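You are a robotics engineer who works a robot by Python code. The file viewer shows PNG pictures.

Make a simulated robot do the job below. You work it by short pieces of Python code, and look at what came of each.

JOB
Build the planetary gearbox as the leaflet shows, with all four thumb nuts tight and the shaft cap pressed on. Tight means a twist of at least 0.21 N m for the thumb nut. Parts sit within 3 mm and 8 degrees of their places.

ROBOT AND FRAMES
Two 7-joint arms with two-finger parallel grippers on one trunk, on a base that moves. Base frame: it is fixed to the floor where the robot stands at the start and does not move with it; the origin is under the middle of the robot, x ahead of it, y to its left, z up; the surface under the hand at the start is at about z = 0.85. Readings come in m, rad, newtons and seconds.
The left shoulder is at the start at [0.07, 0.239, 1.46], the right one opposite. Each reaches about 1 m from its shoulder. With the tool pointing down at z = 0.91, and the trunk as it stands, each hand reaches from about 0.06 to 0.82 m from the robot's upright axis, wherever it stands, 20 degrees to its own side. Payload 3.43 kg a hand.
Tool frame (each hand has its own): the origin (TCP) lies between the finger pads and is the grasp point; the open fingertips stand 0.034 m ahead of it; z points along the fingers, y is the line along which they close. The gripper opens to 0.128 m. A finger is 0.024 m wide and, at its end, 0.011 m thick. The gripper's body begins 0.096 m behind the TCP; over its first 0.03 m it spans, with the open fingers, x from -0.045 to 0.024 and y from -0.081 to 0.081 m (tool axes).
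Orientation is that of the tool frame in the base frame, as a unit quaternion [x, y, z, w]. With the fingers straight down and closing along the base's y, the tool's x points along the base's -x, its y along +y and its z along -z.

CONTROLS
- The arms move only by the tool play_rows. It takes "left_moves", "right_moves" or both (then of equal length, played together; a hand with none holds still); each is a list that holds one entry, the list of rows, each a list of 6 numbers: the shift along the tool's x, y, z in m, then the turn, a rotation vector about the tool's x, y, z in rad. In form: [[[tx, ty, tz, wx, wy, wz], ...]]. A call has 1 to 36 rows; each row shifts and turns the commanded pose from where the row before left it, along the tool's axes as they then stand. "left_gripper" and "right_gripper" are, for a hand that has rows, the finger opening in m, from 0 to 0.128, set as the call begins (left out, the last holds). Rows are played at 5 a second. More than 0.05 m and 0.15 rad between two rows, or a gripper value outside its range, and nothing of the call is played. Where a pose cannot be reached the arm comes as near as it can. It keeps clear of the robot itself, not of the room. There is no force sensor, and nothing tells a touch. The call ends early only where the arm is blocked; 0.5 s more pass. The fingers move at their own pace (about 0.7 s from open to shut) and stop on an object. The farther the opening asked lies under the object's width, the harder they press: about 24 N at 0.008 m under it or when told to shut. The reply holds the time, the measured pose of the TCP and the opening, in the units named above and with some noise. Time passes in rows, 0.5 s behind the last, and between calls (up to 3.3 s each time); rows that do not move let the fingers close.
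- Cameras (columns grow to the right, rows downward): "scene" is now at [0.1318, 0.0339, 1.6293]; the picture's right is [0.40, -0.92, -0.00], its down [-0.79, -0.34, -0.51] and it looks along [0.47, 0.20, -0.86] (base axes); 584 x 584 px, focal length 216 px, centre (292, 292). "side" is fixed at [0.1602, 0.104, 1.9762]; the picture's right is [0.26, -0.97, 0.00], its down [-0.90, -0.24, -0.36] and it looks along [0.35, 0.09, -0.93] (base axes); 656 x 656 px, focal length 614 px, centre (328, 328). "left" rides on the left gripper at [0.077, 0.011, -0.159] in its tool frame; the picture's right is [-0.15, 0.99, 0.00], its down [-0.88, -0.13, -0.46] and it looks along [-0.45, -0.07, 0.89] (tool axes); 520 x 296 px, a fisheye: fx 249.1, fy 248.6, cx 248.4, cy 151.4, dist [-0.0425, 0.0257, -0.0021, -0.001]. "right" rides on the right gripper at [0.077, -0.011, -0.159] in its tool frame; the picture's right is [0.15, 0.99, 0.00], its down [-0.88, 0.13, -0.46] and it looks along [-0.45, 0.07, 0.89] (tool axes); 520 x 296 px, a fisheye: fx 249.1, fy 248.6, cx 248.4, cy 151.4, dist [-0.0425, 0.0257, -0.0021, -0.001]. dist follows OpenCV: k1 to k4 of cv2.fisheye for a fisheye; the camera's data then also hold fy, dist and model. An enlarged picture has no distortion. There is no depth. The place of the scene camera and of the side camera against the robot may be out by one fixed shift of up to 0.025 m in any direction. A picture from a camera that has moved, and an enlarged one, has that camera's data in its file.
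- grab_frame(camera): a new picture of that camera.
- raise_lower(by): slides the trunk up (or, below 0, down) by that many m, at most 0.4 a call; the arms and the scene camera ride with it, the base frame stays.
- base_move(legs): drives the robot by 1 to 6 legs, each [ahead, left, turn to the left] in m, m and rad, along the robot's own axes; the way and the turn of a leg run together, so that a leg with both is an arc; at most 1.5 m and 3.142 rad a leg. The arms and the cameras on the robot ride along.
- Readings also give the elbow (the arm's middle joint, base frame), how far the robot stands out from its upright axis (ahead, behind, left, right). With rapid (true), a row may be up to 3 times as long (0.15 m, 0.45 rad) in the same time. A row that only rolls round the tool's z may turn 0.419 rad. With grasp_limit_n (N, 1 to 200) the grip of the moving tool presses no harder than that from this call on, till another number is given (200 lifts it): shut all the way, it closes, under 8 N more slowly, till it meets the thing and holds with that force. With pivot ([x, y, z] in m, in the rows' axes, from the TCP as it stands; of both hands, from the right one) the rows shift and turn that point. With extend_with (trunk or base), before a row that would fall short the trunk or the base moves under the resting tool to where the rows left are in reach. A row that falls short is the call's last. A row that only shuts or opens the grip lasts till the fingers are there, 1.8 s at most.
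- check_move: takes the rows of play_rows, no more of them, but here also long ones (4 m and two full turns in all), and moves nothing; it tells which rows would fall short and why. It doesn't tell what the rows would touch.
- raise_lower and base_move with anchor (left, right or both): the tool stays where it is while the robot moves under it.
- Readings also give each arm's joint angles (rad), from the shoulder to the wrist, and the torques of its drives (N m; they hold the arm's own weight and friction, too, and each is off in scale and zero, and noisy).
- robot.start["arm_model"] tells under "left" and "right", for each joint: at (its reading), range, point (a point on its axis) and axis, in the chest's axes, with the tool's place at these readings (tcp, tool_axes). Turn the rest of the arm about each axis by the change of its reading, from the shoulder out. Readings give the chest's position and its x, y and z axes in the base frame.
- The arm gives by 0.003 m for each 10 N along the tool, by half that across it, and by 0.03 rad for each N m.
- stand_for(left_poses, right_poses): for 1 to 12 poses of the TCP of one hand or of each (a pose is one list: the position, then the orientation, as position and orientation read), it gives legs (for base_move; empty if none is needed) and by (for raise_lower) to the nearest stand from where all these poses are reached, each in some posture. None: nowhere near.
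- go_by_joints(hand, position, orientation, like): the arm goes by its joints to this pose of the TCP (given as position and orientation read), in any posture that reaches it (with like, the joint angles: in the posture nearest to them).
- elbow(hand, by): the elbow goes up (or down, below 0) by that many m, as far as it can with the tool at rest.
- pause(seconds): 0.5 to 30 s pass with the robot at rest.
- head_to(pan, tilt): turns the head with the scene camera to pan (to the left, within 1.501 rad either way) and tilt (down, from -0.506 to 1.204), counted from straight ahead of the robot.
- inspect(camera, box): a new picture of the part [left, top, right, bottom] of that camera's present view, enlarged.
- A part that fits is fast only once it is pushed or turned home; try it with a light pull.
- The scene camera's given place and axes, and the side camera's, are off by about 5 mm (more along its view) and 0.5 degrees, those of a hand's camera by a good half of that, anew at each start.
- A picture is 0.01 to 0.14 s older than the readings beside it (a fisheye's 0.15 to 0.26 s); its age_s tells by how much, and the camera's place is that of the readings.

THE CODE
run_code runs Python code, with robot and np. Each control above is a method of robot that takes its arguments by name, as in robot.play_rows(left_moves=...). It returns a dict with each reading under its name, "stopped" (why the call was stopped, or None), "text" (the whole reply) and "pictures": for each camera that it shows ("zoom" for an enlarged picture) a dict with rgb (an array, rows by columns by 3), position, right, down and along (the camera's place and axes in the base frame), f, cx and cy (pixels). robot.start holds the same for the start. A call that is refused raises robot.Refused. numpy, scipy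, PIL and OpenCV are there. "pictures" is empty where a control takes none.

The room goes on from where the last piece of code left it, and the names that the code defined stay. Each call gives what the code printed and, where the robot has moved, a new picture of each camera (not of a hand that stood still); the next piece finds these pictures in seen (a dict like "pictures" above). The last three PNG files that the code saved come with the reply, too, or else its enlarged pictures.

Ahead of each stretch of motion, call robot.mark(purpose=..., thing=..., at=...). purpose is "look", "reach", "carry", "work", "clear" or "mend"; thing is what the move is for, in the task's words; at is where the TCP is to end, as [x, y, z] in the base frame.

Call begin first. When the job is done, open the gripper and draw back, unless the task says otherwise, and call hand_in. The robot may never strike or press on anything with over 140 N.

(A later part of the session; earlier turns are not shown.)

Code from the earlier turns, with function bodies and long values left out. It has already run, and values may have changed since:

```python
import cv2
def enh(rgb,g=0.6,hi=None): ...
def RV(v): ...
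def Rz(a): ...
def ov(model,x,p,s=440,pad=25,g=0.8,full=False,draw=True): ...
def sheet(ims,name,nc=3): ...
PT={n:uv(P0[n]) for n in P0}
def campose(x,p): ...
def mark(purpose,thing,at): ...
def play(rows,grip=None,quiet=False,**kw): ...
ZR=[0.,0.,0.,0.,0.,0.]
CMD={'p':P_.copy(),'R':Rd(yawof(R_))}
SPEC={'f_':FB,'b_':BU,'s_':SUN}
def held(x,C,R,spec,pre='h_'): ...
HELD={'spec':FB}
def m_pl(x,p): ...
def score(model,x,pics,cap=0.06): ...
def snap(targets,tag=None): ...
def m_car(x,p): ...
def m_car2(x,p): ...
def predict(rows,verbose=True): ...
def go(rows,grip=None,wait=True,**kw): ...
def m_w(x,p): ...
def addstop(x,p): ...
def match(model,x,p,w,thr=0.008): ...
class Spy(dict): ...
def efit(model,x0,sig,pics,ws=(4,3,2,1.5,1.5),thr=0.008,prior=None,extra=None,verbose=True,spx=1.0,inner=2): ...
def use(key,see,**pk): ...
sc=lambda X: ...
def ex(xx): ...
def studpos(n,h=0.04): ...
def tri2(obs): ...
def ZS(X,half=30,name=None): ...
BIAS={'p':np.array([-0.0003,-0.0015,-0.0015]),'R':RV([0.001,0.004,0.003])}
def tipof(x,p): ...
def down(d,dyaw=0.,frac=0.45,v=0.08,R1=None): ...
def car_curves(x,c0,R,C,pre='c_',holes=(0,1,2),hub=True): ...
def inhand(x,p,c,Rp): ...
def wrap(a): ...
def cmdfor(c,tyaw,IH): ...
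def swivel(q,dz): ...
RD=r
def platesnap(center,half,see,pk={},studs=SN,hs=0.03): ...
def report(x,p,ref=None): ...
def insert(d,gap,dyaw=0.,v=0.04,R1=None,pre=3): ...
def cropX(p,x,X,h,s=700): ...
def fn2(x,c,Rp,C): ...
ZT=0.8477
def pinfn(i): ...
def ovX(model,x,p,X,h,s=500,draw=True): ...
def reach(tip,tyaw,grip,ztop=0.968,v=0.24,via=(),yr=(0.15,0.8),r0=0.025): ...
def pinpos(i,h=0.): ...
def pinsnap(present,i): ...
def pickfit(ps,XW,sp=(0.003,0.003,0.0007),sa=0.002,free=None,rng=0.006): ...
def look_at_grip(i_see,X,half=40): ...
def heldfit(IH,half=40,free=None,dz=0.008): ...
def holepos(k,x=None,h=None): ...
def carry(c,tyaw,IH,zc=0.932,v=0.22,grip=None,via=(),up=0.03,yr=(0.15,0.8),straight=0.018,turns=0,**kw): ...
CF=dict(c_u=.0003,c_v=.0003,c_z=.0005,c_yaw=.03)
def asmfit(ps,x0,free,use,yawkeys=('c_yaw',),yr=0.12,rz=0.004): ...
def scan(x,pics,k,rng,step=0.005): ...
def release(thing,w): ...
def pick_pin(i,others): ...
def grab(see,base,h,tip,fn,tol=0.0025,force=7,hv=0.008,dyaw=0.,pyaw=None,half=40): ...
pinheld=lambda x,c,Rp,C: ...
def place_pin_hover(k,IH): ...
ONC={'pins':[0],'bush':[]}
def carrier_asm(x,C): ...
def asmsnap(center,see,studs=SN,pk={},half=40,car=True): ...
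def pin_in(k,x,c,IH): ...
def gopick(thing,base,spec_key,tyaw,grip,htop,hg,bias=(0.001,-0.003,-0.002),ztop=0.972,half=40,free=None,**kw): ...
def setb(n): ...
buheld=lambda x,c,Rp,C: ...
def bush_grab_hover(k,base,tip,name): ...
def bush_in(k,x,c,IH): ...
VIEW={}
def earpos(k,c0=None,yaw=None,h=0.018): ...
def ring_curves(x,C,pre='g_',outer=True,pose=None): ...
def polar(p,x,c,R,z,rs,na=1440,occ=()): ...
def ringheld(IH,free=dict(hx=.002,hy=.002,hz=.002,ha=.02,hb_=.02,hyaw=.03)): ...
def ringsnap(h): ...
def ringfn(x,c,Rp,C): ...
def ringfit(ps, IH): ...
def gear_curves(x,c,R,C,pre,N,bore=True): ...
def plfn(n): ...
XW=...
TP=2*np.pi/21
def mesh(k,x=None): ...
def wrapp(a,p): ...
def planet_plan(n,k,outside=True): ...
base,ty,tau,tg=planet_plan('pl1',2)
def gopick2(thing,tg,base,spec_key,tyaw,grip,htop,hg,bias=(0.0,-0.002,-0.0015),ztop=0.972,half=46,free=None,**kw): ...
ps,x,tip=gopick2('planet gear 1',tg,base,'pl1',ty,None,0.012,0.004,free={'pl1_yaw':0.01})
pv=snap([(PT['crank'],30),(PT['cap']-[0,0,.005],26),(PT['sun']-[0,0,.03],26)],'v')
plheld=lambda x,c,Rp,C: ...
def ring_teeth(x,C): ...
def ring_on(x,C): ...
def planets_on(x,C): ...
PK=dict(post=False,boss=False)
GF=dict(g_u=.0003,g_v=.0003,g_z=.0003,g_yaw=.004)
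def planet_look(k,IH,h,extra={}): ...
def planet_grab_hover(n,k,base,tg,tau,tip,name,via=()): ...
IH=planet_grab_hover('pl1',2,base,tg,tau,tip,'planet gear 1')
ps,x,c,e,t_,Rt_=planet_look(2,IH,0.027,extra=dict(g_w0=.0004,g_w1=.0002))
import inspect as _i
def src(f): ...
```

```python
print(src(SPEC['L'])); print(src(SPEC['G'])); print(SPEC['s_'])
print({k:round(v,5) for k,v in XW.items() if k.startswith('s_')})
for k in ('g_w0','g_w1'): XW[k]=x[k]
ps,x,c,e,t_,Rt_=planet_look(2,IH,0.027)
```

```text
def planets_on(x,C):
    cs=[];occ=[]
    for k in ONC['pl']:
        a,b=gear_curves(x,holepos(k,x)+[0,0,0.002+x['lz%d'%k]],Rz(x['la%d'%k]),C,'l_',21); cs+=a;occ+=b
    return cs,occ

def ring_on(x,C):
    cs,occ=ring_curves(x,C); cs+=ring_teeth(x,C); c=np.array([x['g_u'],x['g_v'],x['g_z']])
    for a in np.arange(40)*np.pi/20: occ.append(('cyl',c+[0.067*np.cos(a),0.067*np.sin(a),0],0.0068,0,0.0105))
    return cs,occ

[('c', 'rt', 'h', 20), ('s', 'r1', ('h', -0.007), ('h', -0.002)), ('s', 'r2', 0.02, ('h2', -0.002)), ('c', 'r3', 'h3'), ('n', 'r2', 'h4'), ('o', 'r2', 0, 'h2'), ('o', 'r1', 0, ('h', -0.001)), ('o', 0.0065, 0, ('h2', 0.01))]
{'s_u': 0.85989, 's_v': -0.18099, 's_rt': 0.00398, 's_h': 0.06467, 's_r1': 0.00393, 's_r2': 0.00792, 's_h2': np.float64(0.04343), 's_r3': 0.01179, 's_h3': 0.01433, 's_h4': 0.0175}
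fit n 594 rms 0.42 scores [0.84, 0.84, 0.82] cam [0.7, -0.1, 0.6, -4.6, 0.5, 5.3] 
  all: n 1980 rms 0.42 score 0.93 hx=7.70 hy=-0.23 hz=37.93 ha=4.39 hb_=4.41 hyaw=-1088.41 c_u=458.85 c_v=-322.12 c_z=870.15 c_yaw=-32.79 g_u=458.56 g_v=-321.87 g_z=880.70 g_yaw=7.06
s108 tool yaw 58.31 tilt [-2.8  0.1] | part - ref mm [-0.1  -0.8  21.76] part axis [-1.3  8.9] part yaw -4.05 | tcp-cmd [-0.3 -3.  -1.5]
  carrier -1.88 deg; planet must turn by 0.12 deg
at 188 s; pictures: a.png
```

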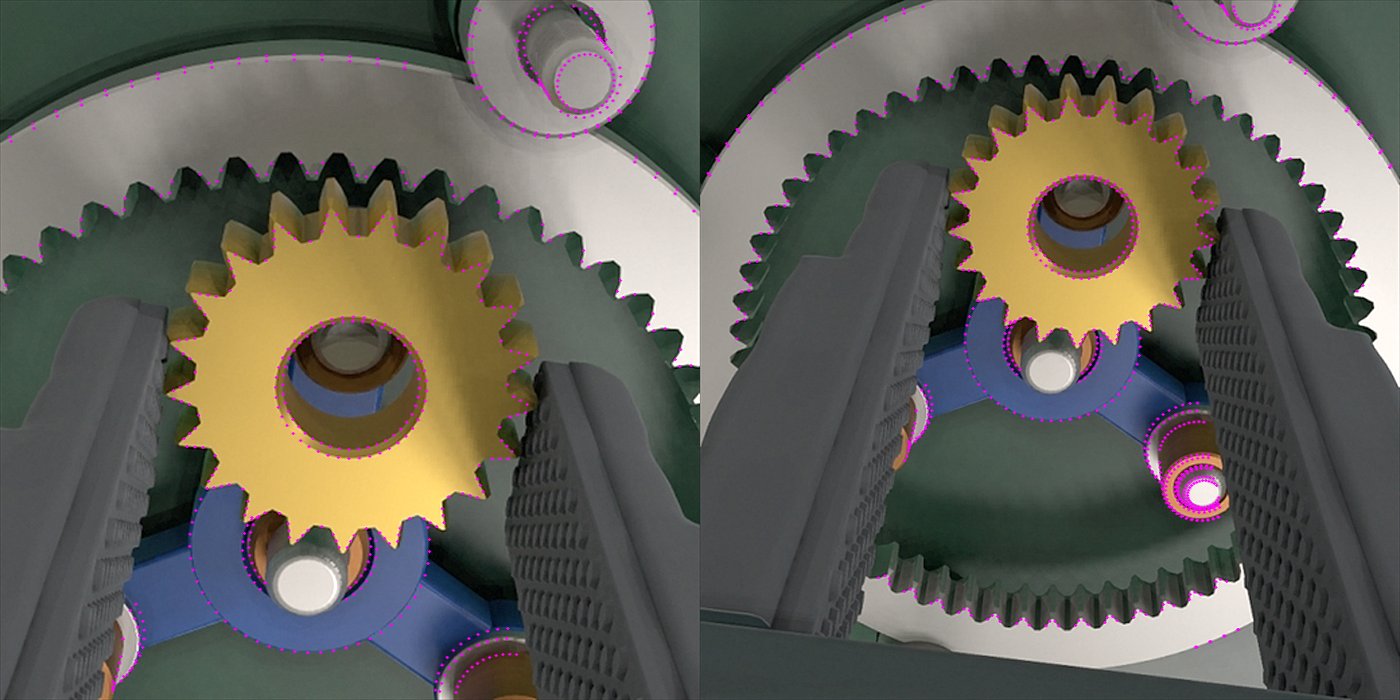

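```python
for k in ('c_yaw',): XW[k]=x[k]
IH={k:x[k] for k in IH}
d=holepos(2,x,h=0.002)-c; print(d*1e3)
r=go(insert(d+[0,0,0.0003],0.005,dyaw=e,v=0.02))
ps,x,c,e,t_,Rt_=planet_look(2,IH,0.008)
```

```text
[  0.0988   0.7969 -21.7637]
rows 8 elbow min v -0.425 min z 1.476 end [ 0.354 -0.425  1.476] q [-0.01  1.73 -1.24  1.97  0.95 -0.39 -0.04]
t 190.3 cmd [ 0.4424 -0.3455  0.9207] read-cmd mm [-0.5 -2.  -0.7] yaw 58.0 rot mrad [-1.  2.  1.] open 0.0448
   elbow [ 0.352 -0.42   1.474] chest z 1.4395 q [-0.019, 1.73, -1.236, 1.969, 0.946, -0.387, -0.038] tau [3.48, 26.05, 4.1, 1.11, -0.03, -0.14, -0.09]
fit n 571 rms 0.45 scores [0.828, 0.819, 0.813] cam [1.0, 0.1, 0.2, -5.5, 3.9, 4.5] 
  all: n 2296 rms 0.44 score 0.94 hx=7.73 hy=-0.20 hz=37.86 ha=3.43 hb_=3.94 hyaw=-1087.73 c_u=459.09 c_v=-321.63 c_z=869.37 c_yaw=-30.21 g_u=458.70 g_v=-321.71 g_z=880.71 g_yaw=5.92
s110 tool yaw 58.28 tilt [-0.9  1.6] | part - ref mm [-0.51 -0.18  0.44] part axis [0.8 6. ] part yaw -4.04 | tcp-cmd [-0.3 -2.8 -2.2]
  carrier -1.73 deg; planet must turn by -0.35 deg
at 190 s; pictures: scene, right, side, a.png
```

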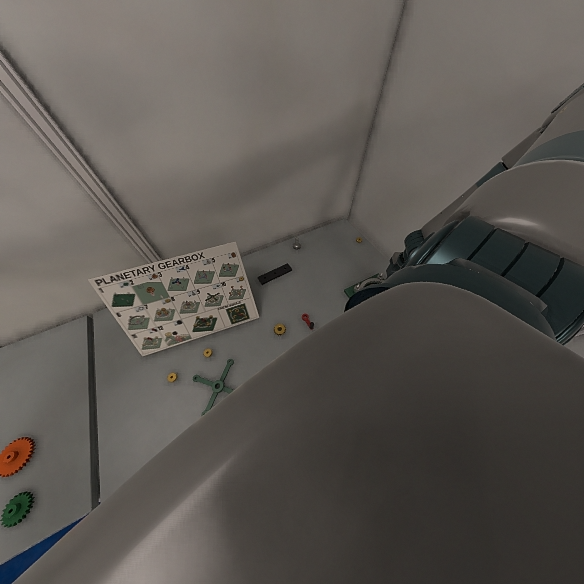

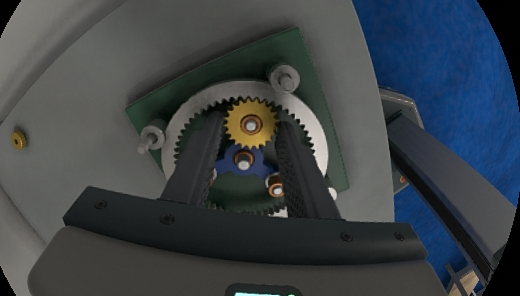

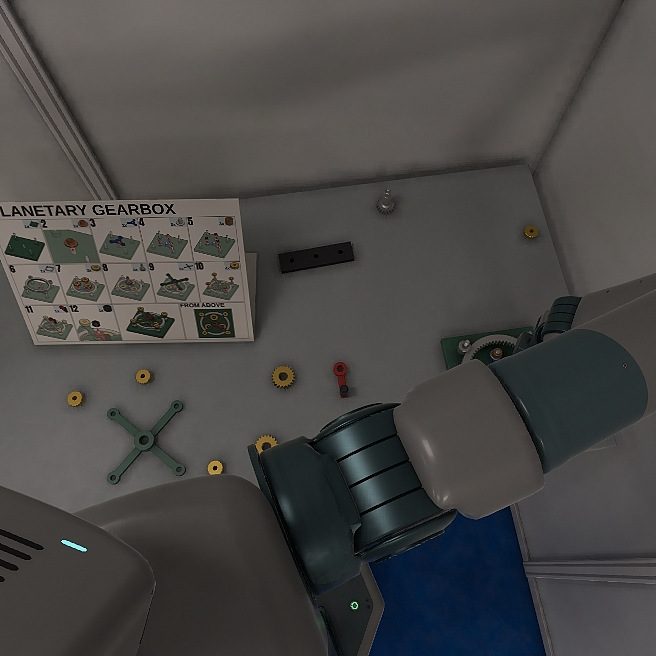

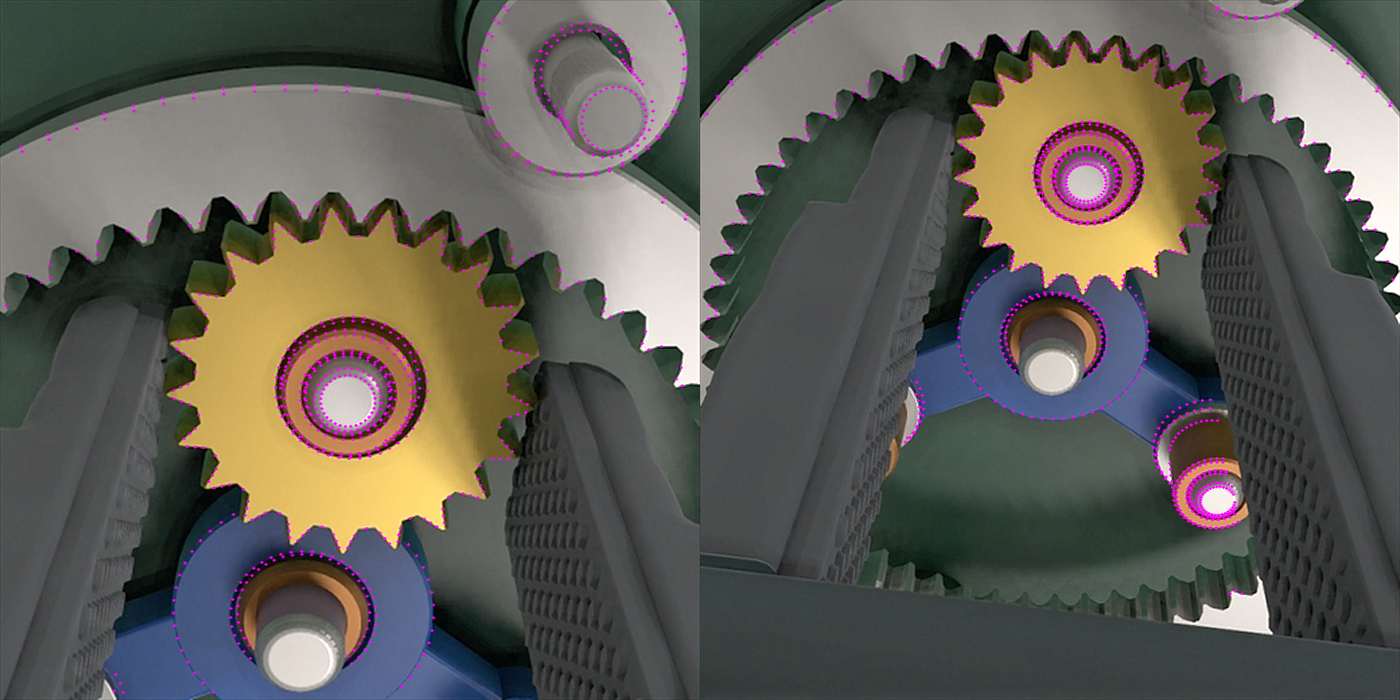

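```python
c_,Rp=held(x,*campose(x,ps[0]),None)
XW['la2']=np.arctan2(Rp[1,0],Rp[0,0]); XW['lz2']=0.; XW['c_yaw']=x['c_yaw']; ONC['pl']=[2]
r=release('planet gear 1',0.0495); print(RD['right_opening'])
base,ty,tau,tg=planet_plan('pl2',0,outside=False); print(base,np.degrees(ty),np.degrees(tau),tg)
ps,x,tip=gopick2('planet gear 2',tg,base,'pl2',ty,None,0.012,0.004,free={'pl2_yaw':0.01})
```

```text
0.0496
[0.5181 0.0748 0.8477] -8.43891841448232 -1.7308424752883673 [0.5107 0.0759 0.8477]
rows 15 elbow min v -0.426 min z 1.149 end [ 0.437 -0.256  1.149] q [ 0.38  0.8  -1.07  2.2   0.7  -1.62  1.57]
t 195.4 cmd [0.5107 0.0779 0.9072] read-cmd mm [ 0.2 -1.8 -0.5] yaw -8.4 rot mrad [ 1.  2. -0.] open 0.0496
   elbow [ 0.44  -0.254  1.153] chest z 1.4403 q [0.394, 0.805, -1.087, 2.201, 0.707, -1.616, 1.58] tau [11.15, 11.18, 6.68, 6.55, -0.07, -0.05, -0.14]
fit n 233 rms 0.23 score 0.98 cam [0.3, 0.5, -1.0, -0.6, 0.9, 0.2] pl2_yaw=100.82
tip - target [ 0.0835  0.467  22.9283] yaw err deg 0.010778790526338101
at 195 s; pictures: scene, right, side, a.png
```

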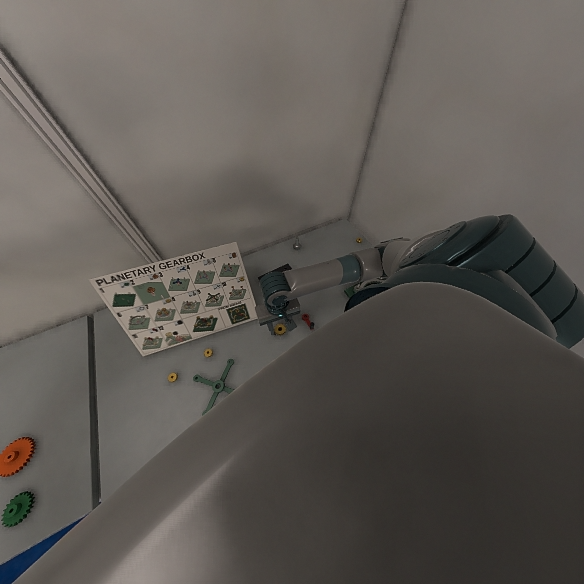

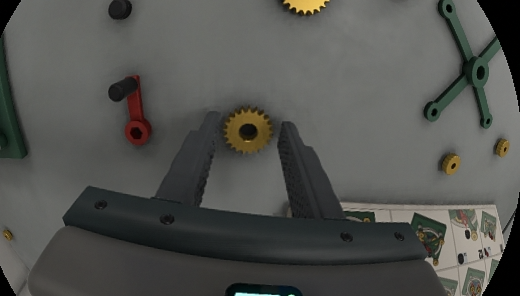

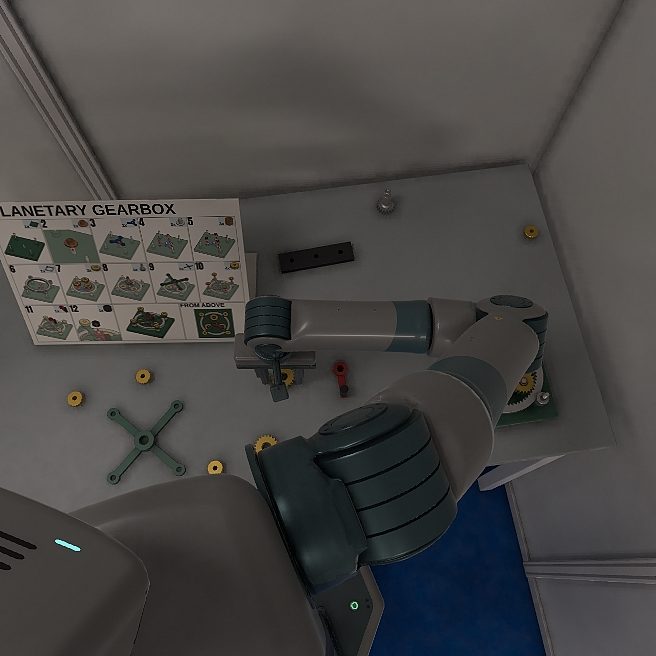

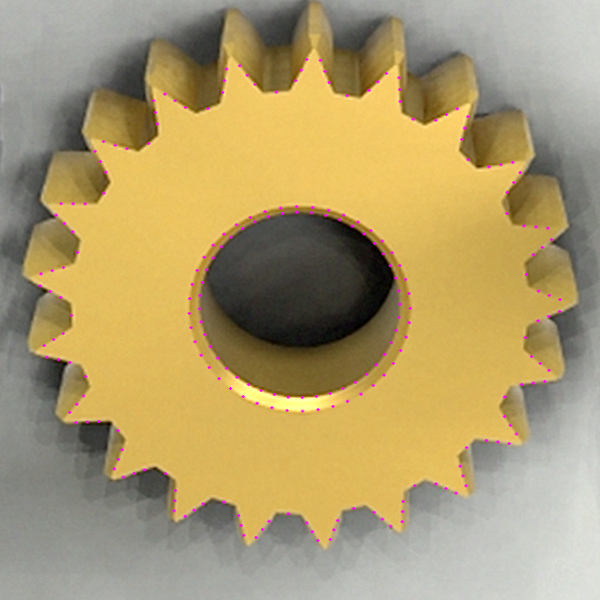

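```python
st=ps[0]['stop']
vv=snap([(np.array([0.495,-0.033,ZT+0.012]),36),(np.array([0.3982,-0.040,ZT+0.007]),20),(np.array([0.4331,0.335,ZT+0.01]),60),(np.array([0.5541,0.3337,ZT+0.007]),18),(np.array([0.5297,0.4595,ZT+0.007]),18)],'v')
for p,n in zip(vv,['crank','cap','sp','nut3','nut4']):
    C_,R_=campose(x,p); q=dict(p); q['Ct'],q['Rt']=C_,R_; q['stop']='fixed'; VIEW[n+'_b']=q
sheet([enh(cv2.resize(p['rgb'],(500,int(500*p['rgb'].shape[0]/p['rgb'].shape[1]))),0.8) if False else cv2.resize(p['rgb'],(500,500)) for p in vv],'c.png')
IH=planet_grab_hover('pl2',0,base,tg,tau,tip,'planet gear 2')
ps,x,c,e,t_,Rt_=planet_look(0,IH,0.027)
```

```text
rows 3 elbow min v -0.256 min z 1.148 end [ 0.434 -0.254  1.148] q [ 0.38  0.8  -1.1   2.16  0.68 -1.58  1.56]
t 197.0 cmd [0.5106 0.0774 0.8883] read-cmd mm [-0.7 -1.3 -1.2] yaw -8.4 rot mrad [-1.  2. -0.] open 0.0568
   elbow [ 0.436 -0.256  1.147] chest z 1.4402 q [0.375, 0.796, -1.098, 2.157, 0.681, -1.578, 1.56] tau [11.16, 10.13, 6.69, 6.6, -0.02, -0.07, -0.09]
fit n 232 rms 0.21 score 0.99 cam [0.1, -0.1, 0.6, -1.2, 0.6, 0.2] pl2_yaw=100.27
tip - target [-0.0829 -0.2914  4.5463]
t 198.3 cmd [0.5106 0.0774 0.8883] read-cmd mm [-0.4 -1.3 -1.3] yaw -8.4 rot mrad [2. 1. 2.] open 0.0452
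   elbow [ 0.434 -0.256  1.148] chest z 1.4402 q [0.374, 0.799, -1.094, 2.159, 0.681, -1.571, 1.559] tau [11.17, 10.58, 7.07, 7.21, -0.04, -0.02, -0.13]
n 234 rms 0.24 hx=-6.65(0.13) hy=0.06(0.04) hz=38.41(0.23) ha=-2.11(3.15) hb_=-5.49(3.29) hyaw=245.35(1.07)
score 0.99
rows 13 elbow min v -0.423 min z 1.151 end [ 0.355 -0.422  1.475] q [ 0.06  1.72 -1.13  1.98  1.15 -0.54  0.84]
t 202.6 cmd [ 0.4912 -0.3207  0.9427] read-cmd mm [-1.6 -4.4 -1.8] yaw -1.5 rot mrad [-0. -2.  0.] open 0.0448
   elbow [ 0.356 -0.424  1.472] chest z 1.4416 q [0.07, 1.712, -1.147, 1.979, 1.129, -0.541, 0.853] tau [4.97, 25.65, 5.42, 1.82, -0.06, -0.06, -0.09]
fit n 1237 rms 0.52 scores [0.838, 0.827, 0.824] cam [0.6, -1.0, -1.0, -4.1, -2.0, 2.2] 
  all: n 2917 rms 0.50 score 0.94 hx=-6.41 hy=0.06 hz=38.37 ha=-2.76 hb_=0.18 hyaw=245.70 c_u=458.62 c_v=-322.64 c_z=870.55 c_yaw=-33.23 g_u=458.77 g_v=-322.02 g_z=880.91 g_yaw=6.02 la2=-88.08 lz2=-1.01
s118 tool yaw -1.28 tilt [-1.1  0.4] | part - ref mm [ 0.69 -0.92 20.66] part axis [ 0.5 -1.7] part yaw 12.80 | tcp-cmd [ 0.7 -4.  -2.3]
  carrier -1.90 deg; planet must turn by 0.29 deg
at 203 s; pictures: scene, right, side, c.png, b.png, a.png
```

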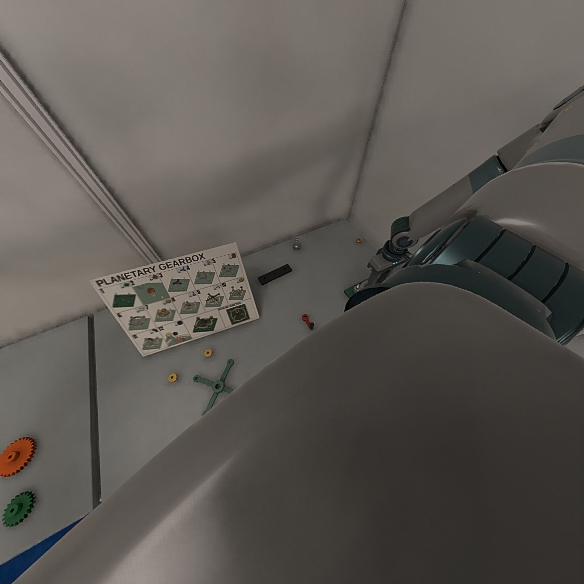

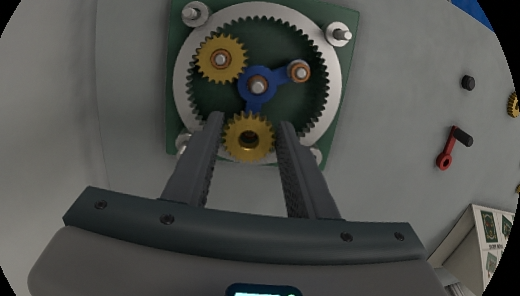

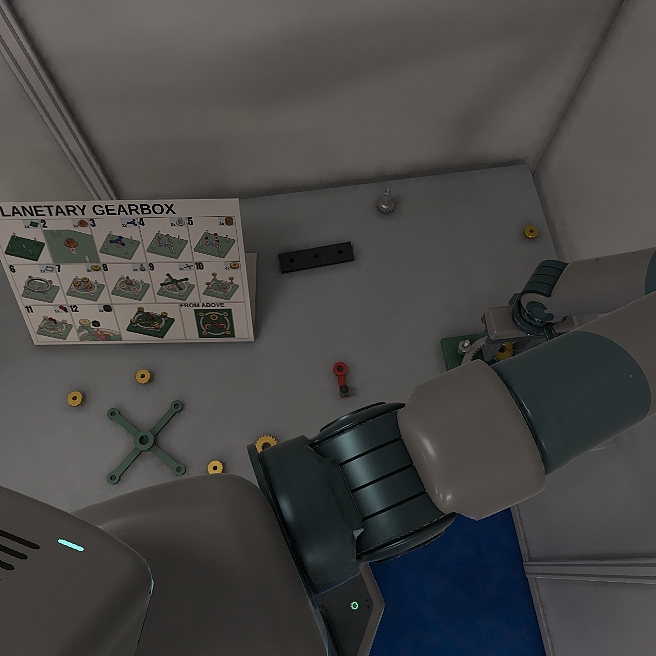

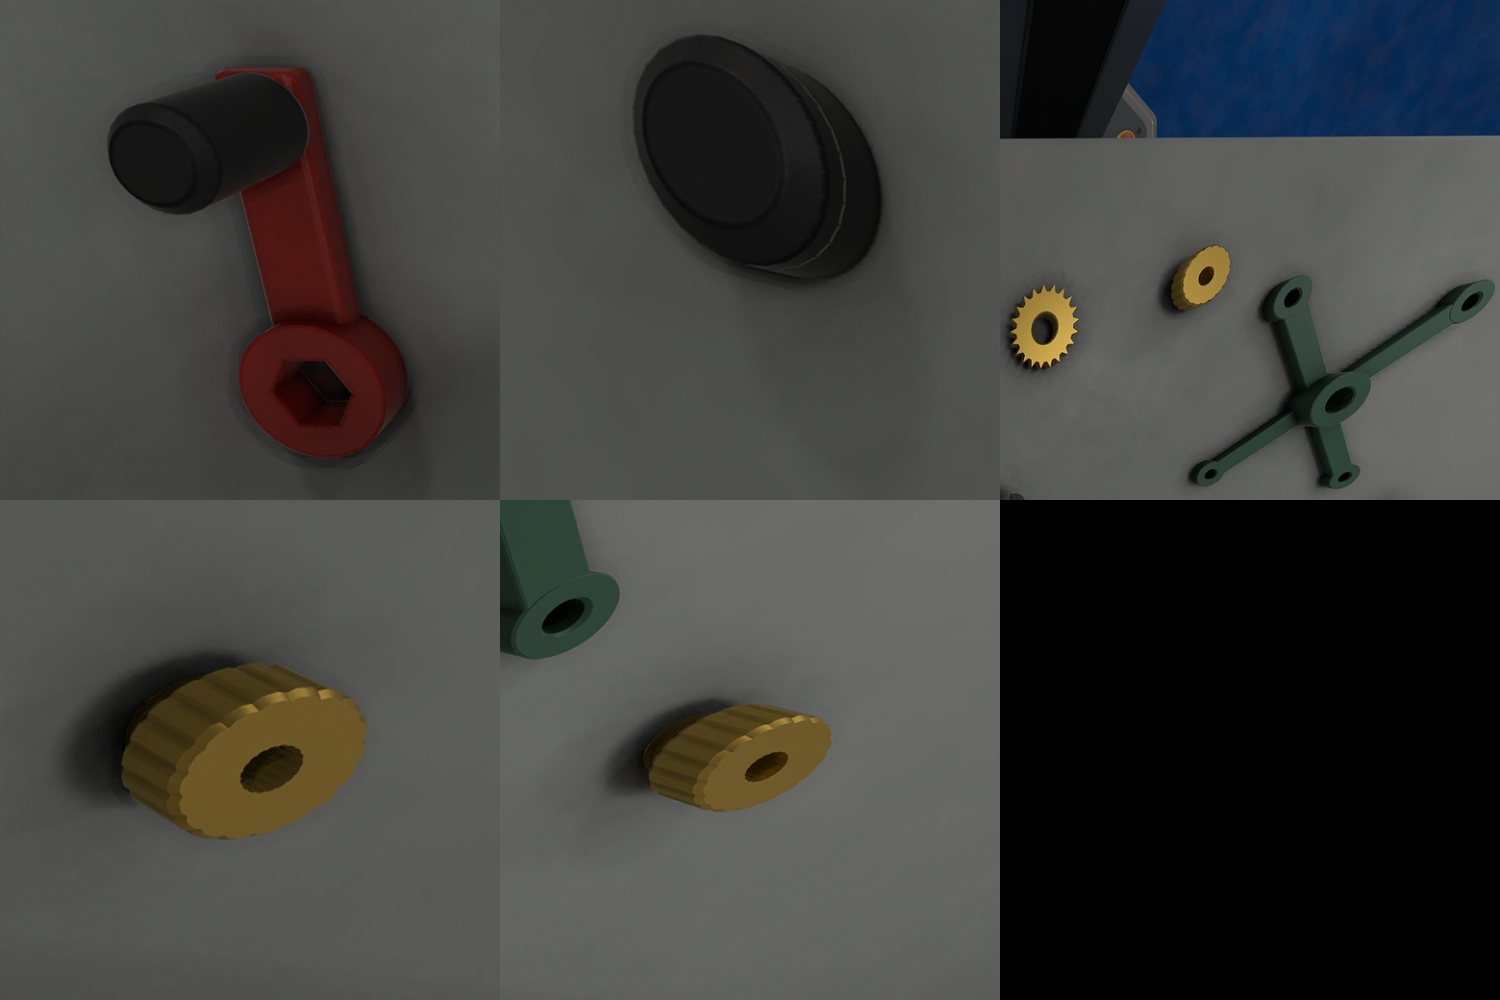

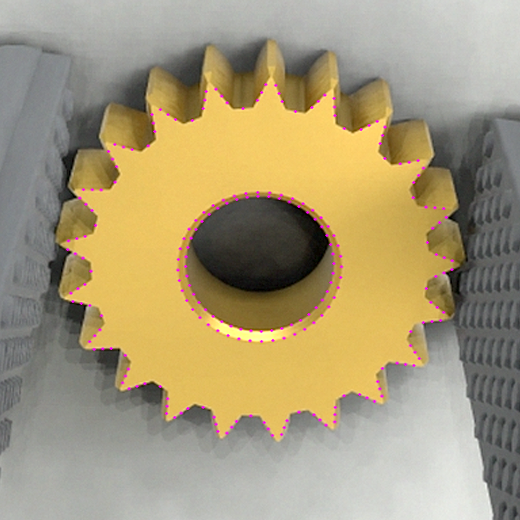

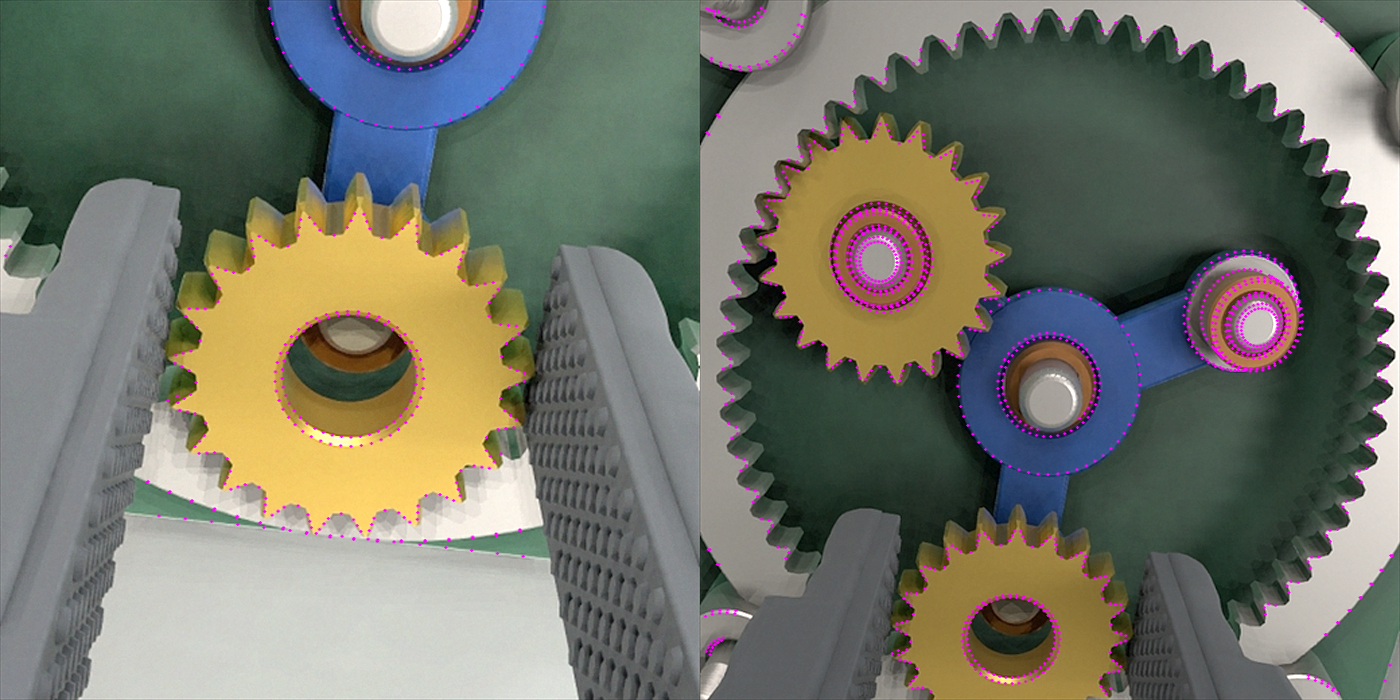

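```python
for k in ('c_yaw','la2'): XW[k]=x[k]
IH={k:x[k] for k in IH}
d=holepos(0,x,h=0.002)-c; print(d*1e3)
r=go(insert(d+[0,0,0.0000],0.004,dyaw=e,v=0.02))
ps,x,c,e,t_,Rt_=planet_look(0,IH,0.008)
```

```text
[ -0.6857   0.9218 -20.6589]
rows 8 elbow min v -0.426 min z 1.452 end [ 0.355 -0.426  1.452] q [ 0.07  1.67 -1.15  1.94  1.1  -0.54  0.86]
t 205.1 cmd [ 0.4905 -0.3198  0.9221] read-cmd mm [ 0.1 -2.7 -0.9] yaw -1.2 rot mrad [-0. -2. -5.] open 0.0448
   elbow [ 0.357 -0.421  1.454] chest z 1.4416 q [0.065, 1.665, -1.152, 1.948, 1.091, -0.545, 0.874] tau [4.46, 25.36, 5.64, 1.63, 0.0, -0.12, -0.1]
fit n 1087 rms 0.55 scores [0.884, 0.842, 0.84] cam [0.0, 0.4, -0.6, -2.6, -2.6, -2.6] 
  all: n 3122 rms 0.49 score 0.93 hx=-6.48 hy=0.05 hz=38.34 ha=-2.71 hb_=-5.29 hyaw=245.34 c_u=458.46 c_v=-322.42 c_z=870.51 c_yaw=-22.21 g_u=458.81 g_v=-322.09 g_z=880.33 g_yaw=7.30 la2=-75.08 lz2=-1.74
s120 tool yaw -1.21 tilt [-1.4 -0.1] | part - ref mm [-0.11  0.64 -0.1 ] part axis [-5.5 -1.2] part yaw 12.85 | tcp-cmd [ 0.3 -2.7 -2.4]
  carrier -1.27 deg; planet must turn by -0.72 deg
at 205 s; pictures: scene, right, side, a.png
```

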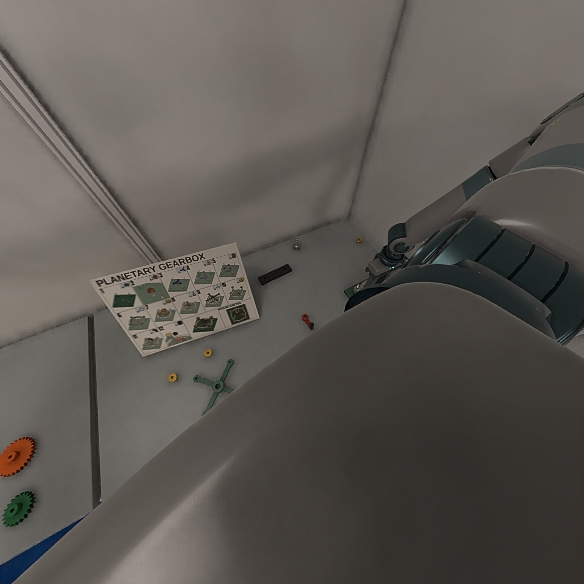

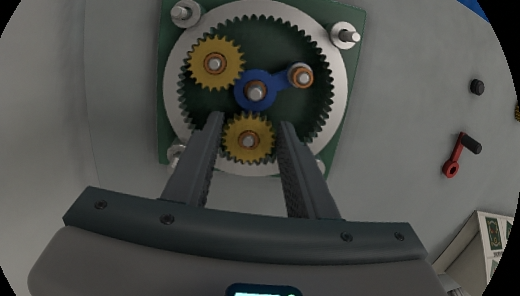

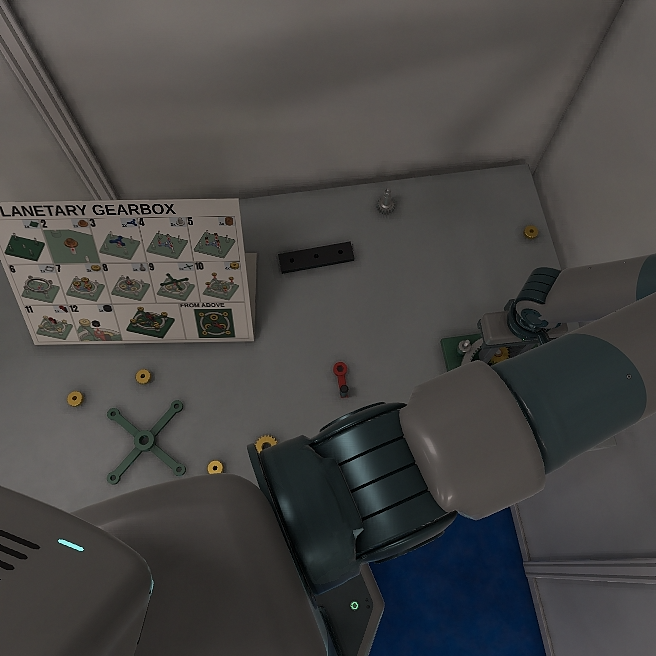

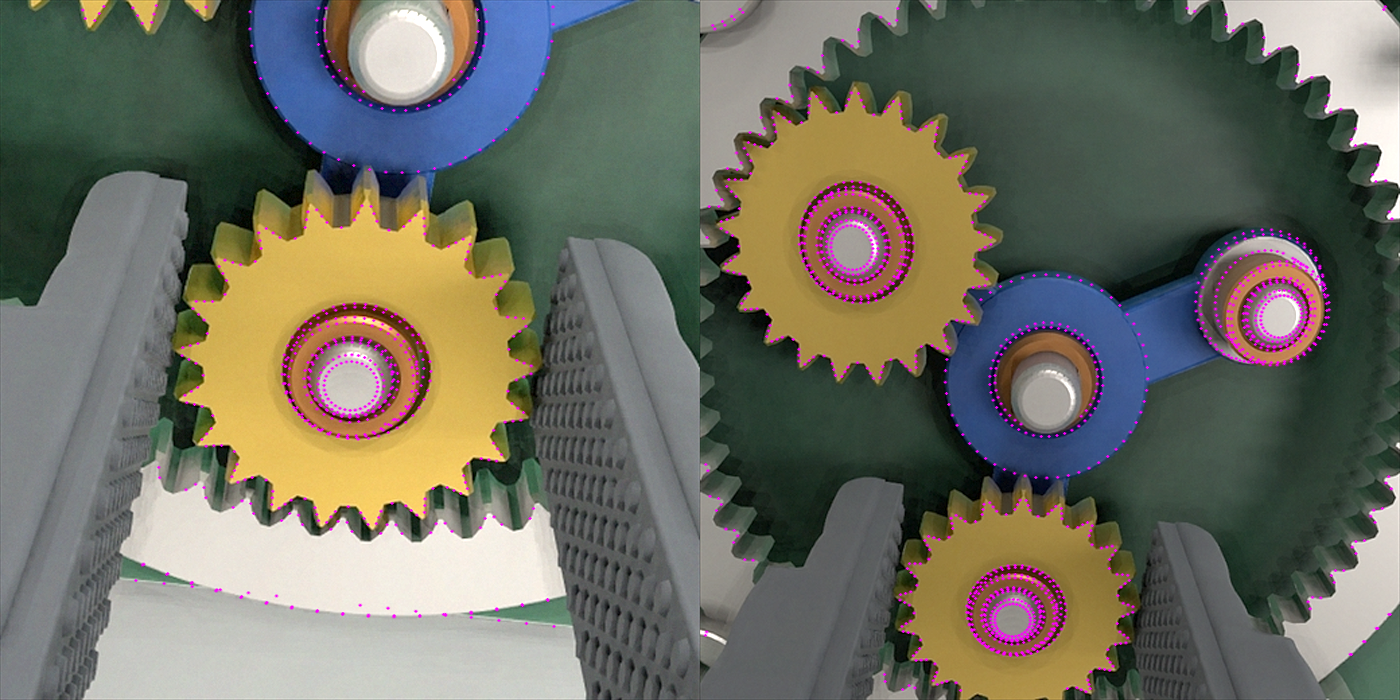

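```python
c_,Rp=held(x,*campose(x,ps[0]),None)
XW['la0']=np.arctan2(Rp[1,0],Rp[0,0]); XW['lz0']=0.; XW['c_yaw']=x['c_yaw']; XW['la2']=x['la2']; ONC['pl']=[2,0]
r=release('planet gear 2',0.0490); print(RD['right_opening'])
base,ty,tau,tg=planet_plan('pl3',1); print(base,np.degrees(ty),np.degrees(tau),tg)
ps,x,tip=gopick2('planet gear 3',tg,base,'pl3',ty,None,0.012,0.004,free={'pl3_yaw':0.01},via=[(0.47,0.0)],ztop=0.965)
```

```text
0.0489
[0.3912 0.1196 0.8477] -55.483849691724735 -61.272578459916424 [0.3955 0.1134 0.8477]
rows 14 elbow min v -0.426 min z 1.097 end [ 0.382 -0.223  1.097] q [ 0.22  0.67 -1.17  2.36  0.46 -1.79  2.56]
t 210.1 cmd [0.3955 0.1154 0.9072] read-cmd mm [ 2.4 -3.7 -0.1] yaw -55.5 rot mrad [-3.  3.  3.] open 0.0489
   elbow [ 0.389 -0.223  1.099] chest z 1.4395 q [0.23, 0.675, -1.164, 2.372, 0.476, -1.794, 2.555] tau [7.51, 7.82, 4.69, 7.58, 0.01, -0.06, -0.08]
fit n 232 rms 0.26 score 0.99 cam [2.4, -2.6, 0.2, -0.6, -0.2, 0.4] pl3_yaw=1.71
tip - target [ 2.3583 -2.6603 24.2231] yaw err deg 0.02392677220275018
at 210 s; pictures: scene, right, side, a.png
```

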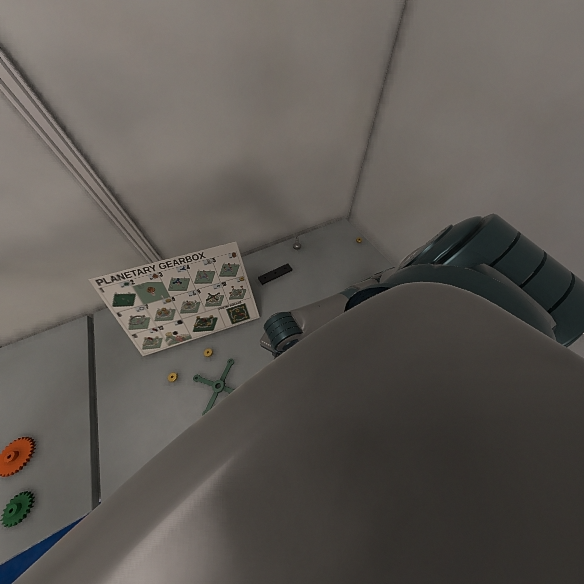

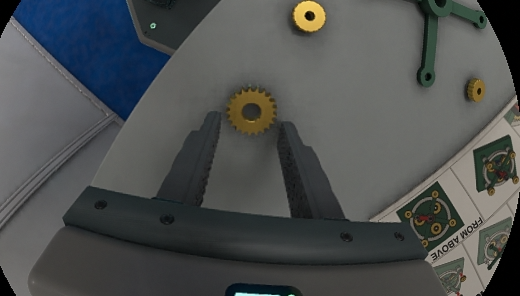

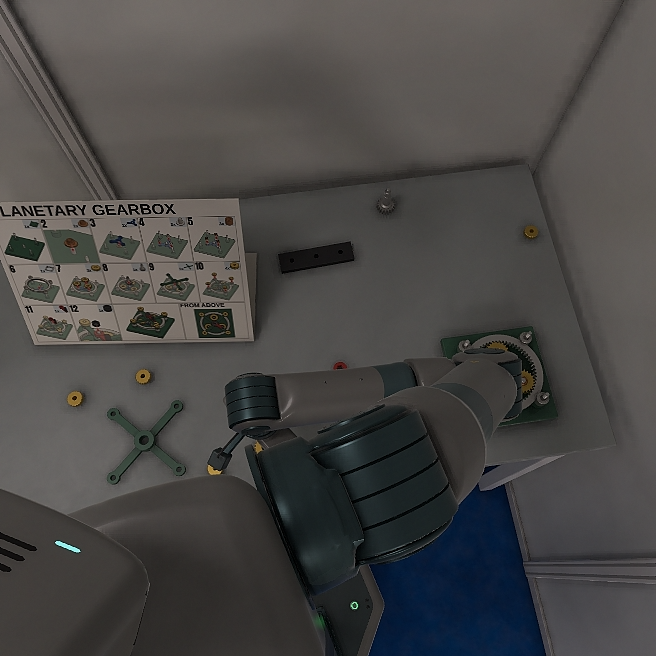

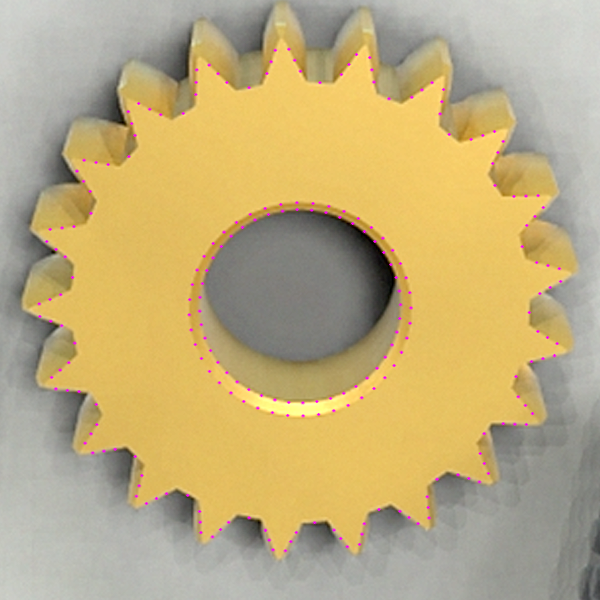

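```python
def keep(x,items,tag):
    vv=snap([(np.array(X),h) for n,X,h in items],tag)
    for p,(n,X,h) in zip(vv,items):
        C_,R_=campose(x,p); q=dict(p); q['Ct'],q['Rt']=C_,R_; q['stop']='fixed'; VIEW[n+'_'+tag]=q
    return vv
vv=keep(x,[('nut2',[0.3665,0.2131,ZT+0.007],22),('sp',[0.4331,0.335,ZT+0.01],45),('spFR',[0.4902,0.2758,ZT+0.007],18),('nut3',[0.5541,0.3337,ZT+0.007],18)],'c')
sheet([cv2.resize(p['rgb'],(500,500)) for p in vv],'c.png')
tip2=tip-np.array([0.0008,-0.0009,0.0003])
IH=planet_grab_hover('pl3',1,base,tg,tau,tip2,'planet gear 3',via=[(0.47,0.0)])
ps,x,c,e,t_,Rt_=planet_look(1,IH,0.027)
```

```text
rows 3 elbow min v -0.224 min z 1.096 end [ 0.38  -0.224  1.096] q [ 0.21  0.67 -1.18  2.32  0.45 -1.74  2.54]
t 211.6 cmd [0.3939 0.1171 0.8873] read-cmd mm [-0.3 -1.1 -0.6] yaw -55.5 rot mrad [ 2. -1. -1.] open 0.0566
   elbow [ 0.377 -0.222  1.093] chest z 1.4395 q [0.206, 0.667, -1.176, 2.32, 0.438, -1.744, 2.543] tau [7.29, 8.12, 4.52, 8.02, 0.01, -0.06, -0.09]
fit n 232 rms 0.25 score 0.98 cam [-1.4, 2.0, -0.5, 1.3, 0.5, -0.0] pl3_yaw=7.59
tip - target [-0.7879  1.3904  3.717 ]
t 212.8 cmd [0.3939 0.1171 0.8873] read-cmd mm [-0.5 -1.1 -0.5] yaw -55.5 rot mrad [-0.  3. -1.] open 0.0447
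   elbow [ 0.377 -0.222  1.093] chest z 1.4395 q [0.206, 0.665, -1.175, 2.32, 0.442, -1.745, 2.543] tau [8.26, 7.9, 5.0, 7.81, 0.09, -0.18, -0.14]
n 233 rms 0.26 hx=5.59(0.12) hy=-0.17(0.05) hz=37.64(0.23) ha=-2.10(3.34) hb_=-3.57(3.62) hyaw=976.15(1.03)
score 0.99
rows 14 elbow min v -0.421 min z 1.095 end [ 0.385 -0.411  1.491] q [-0.4   1.78 -0.86  2.13  0.72 -0.46  2.38]
t 217.4 cmd [ 0.443  -0.2902  0.9419] read-cmd mm [-0.1 -3.6  0.3] yaw -61.3 rot mrad [ 3.  0. -1.] open 0.0448
   elbow [ 0.363 -0.42   1.484] chest z 1.4395 q [-0.11, 1.745, -1.091, 2.128, 0.803, -0.51, 2.255] tau [4.41, 24.42, 4.13, 2.62, -0.06, -0.04, -0.08]
fit n 903 rms 0.52 scores [0.877, 0.877, 0.864] cam [1.1, -0.3, -0.0, -2.5, -5.2, -0.1] 
  all: n 2375 rms 0.39 score 0.95 hx=5.69 hy=-0.12 hz=37.47 ha=-4.17 hb_=-4.21 hyaw=976.85 c_u=458.52 c_v=-321.75 c_z=870.39 c_yaw=-19.48 g_u=458.59 g_v=-321.78 g_z=881.04 g_yaw=3.56 la2=-77.80 lz2=-0.86 la0=211.30 lz0=-0.64
s128 tool yaw -61.43 tilt [2.6 0.9] | part - ref mm [ 2.12 -0.68 22.32] part axis [-4.8 -0.9] part yaw -5.47 | tcp-cmd [ 1.7 -3.1 -0.9]
  carrier -1.12 deg; planet must turn by -0.45 deg
at 217 s; pictures: scene, right, side, c.png, b.png, a.png
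```

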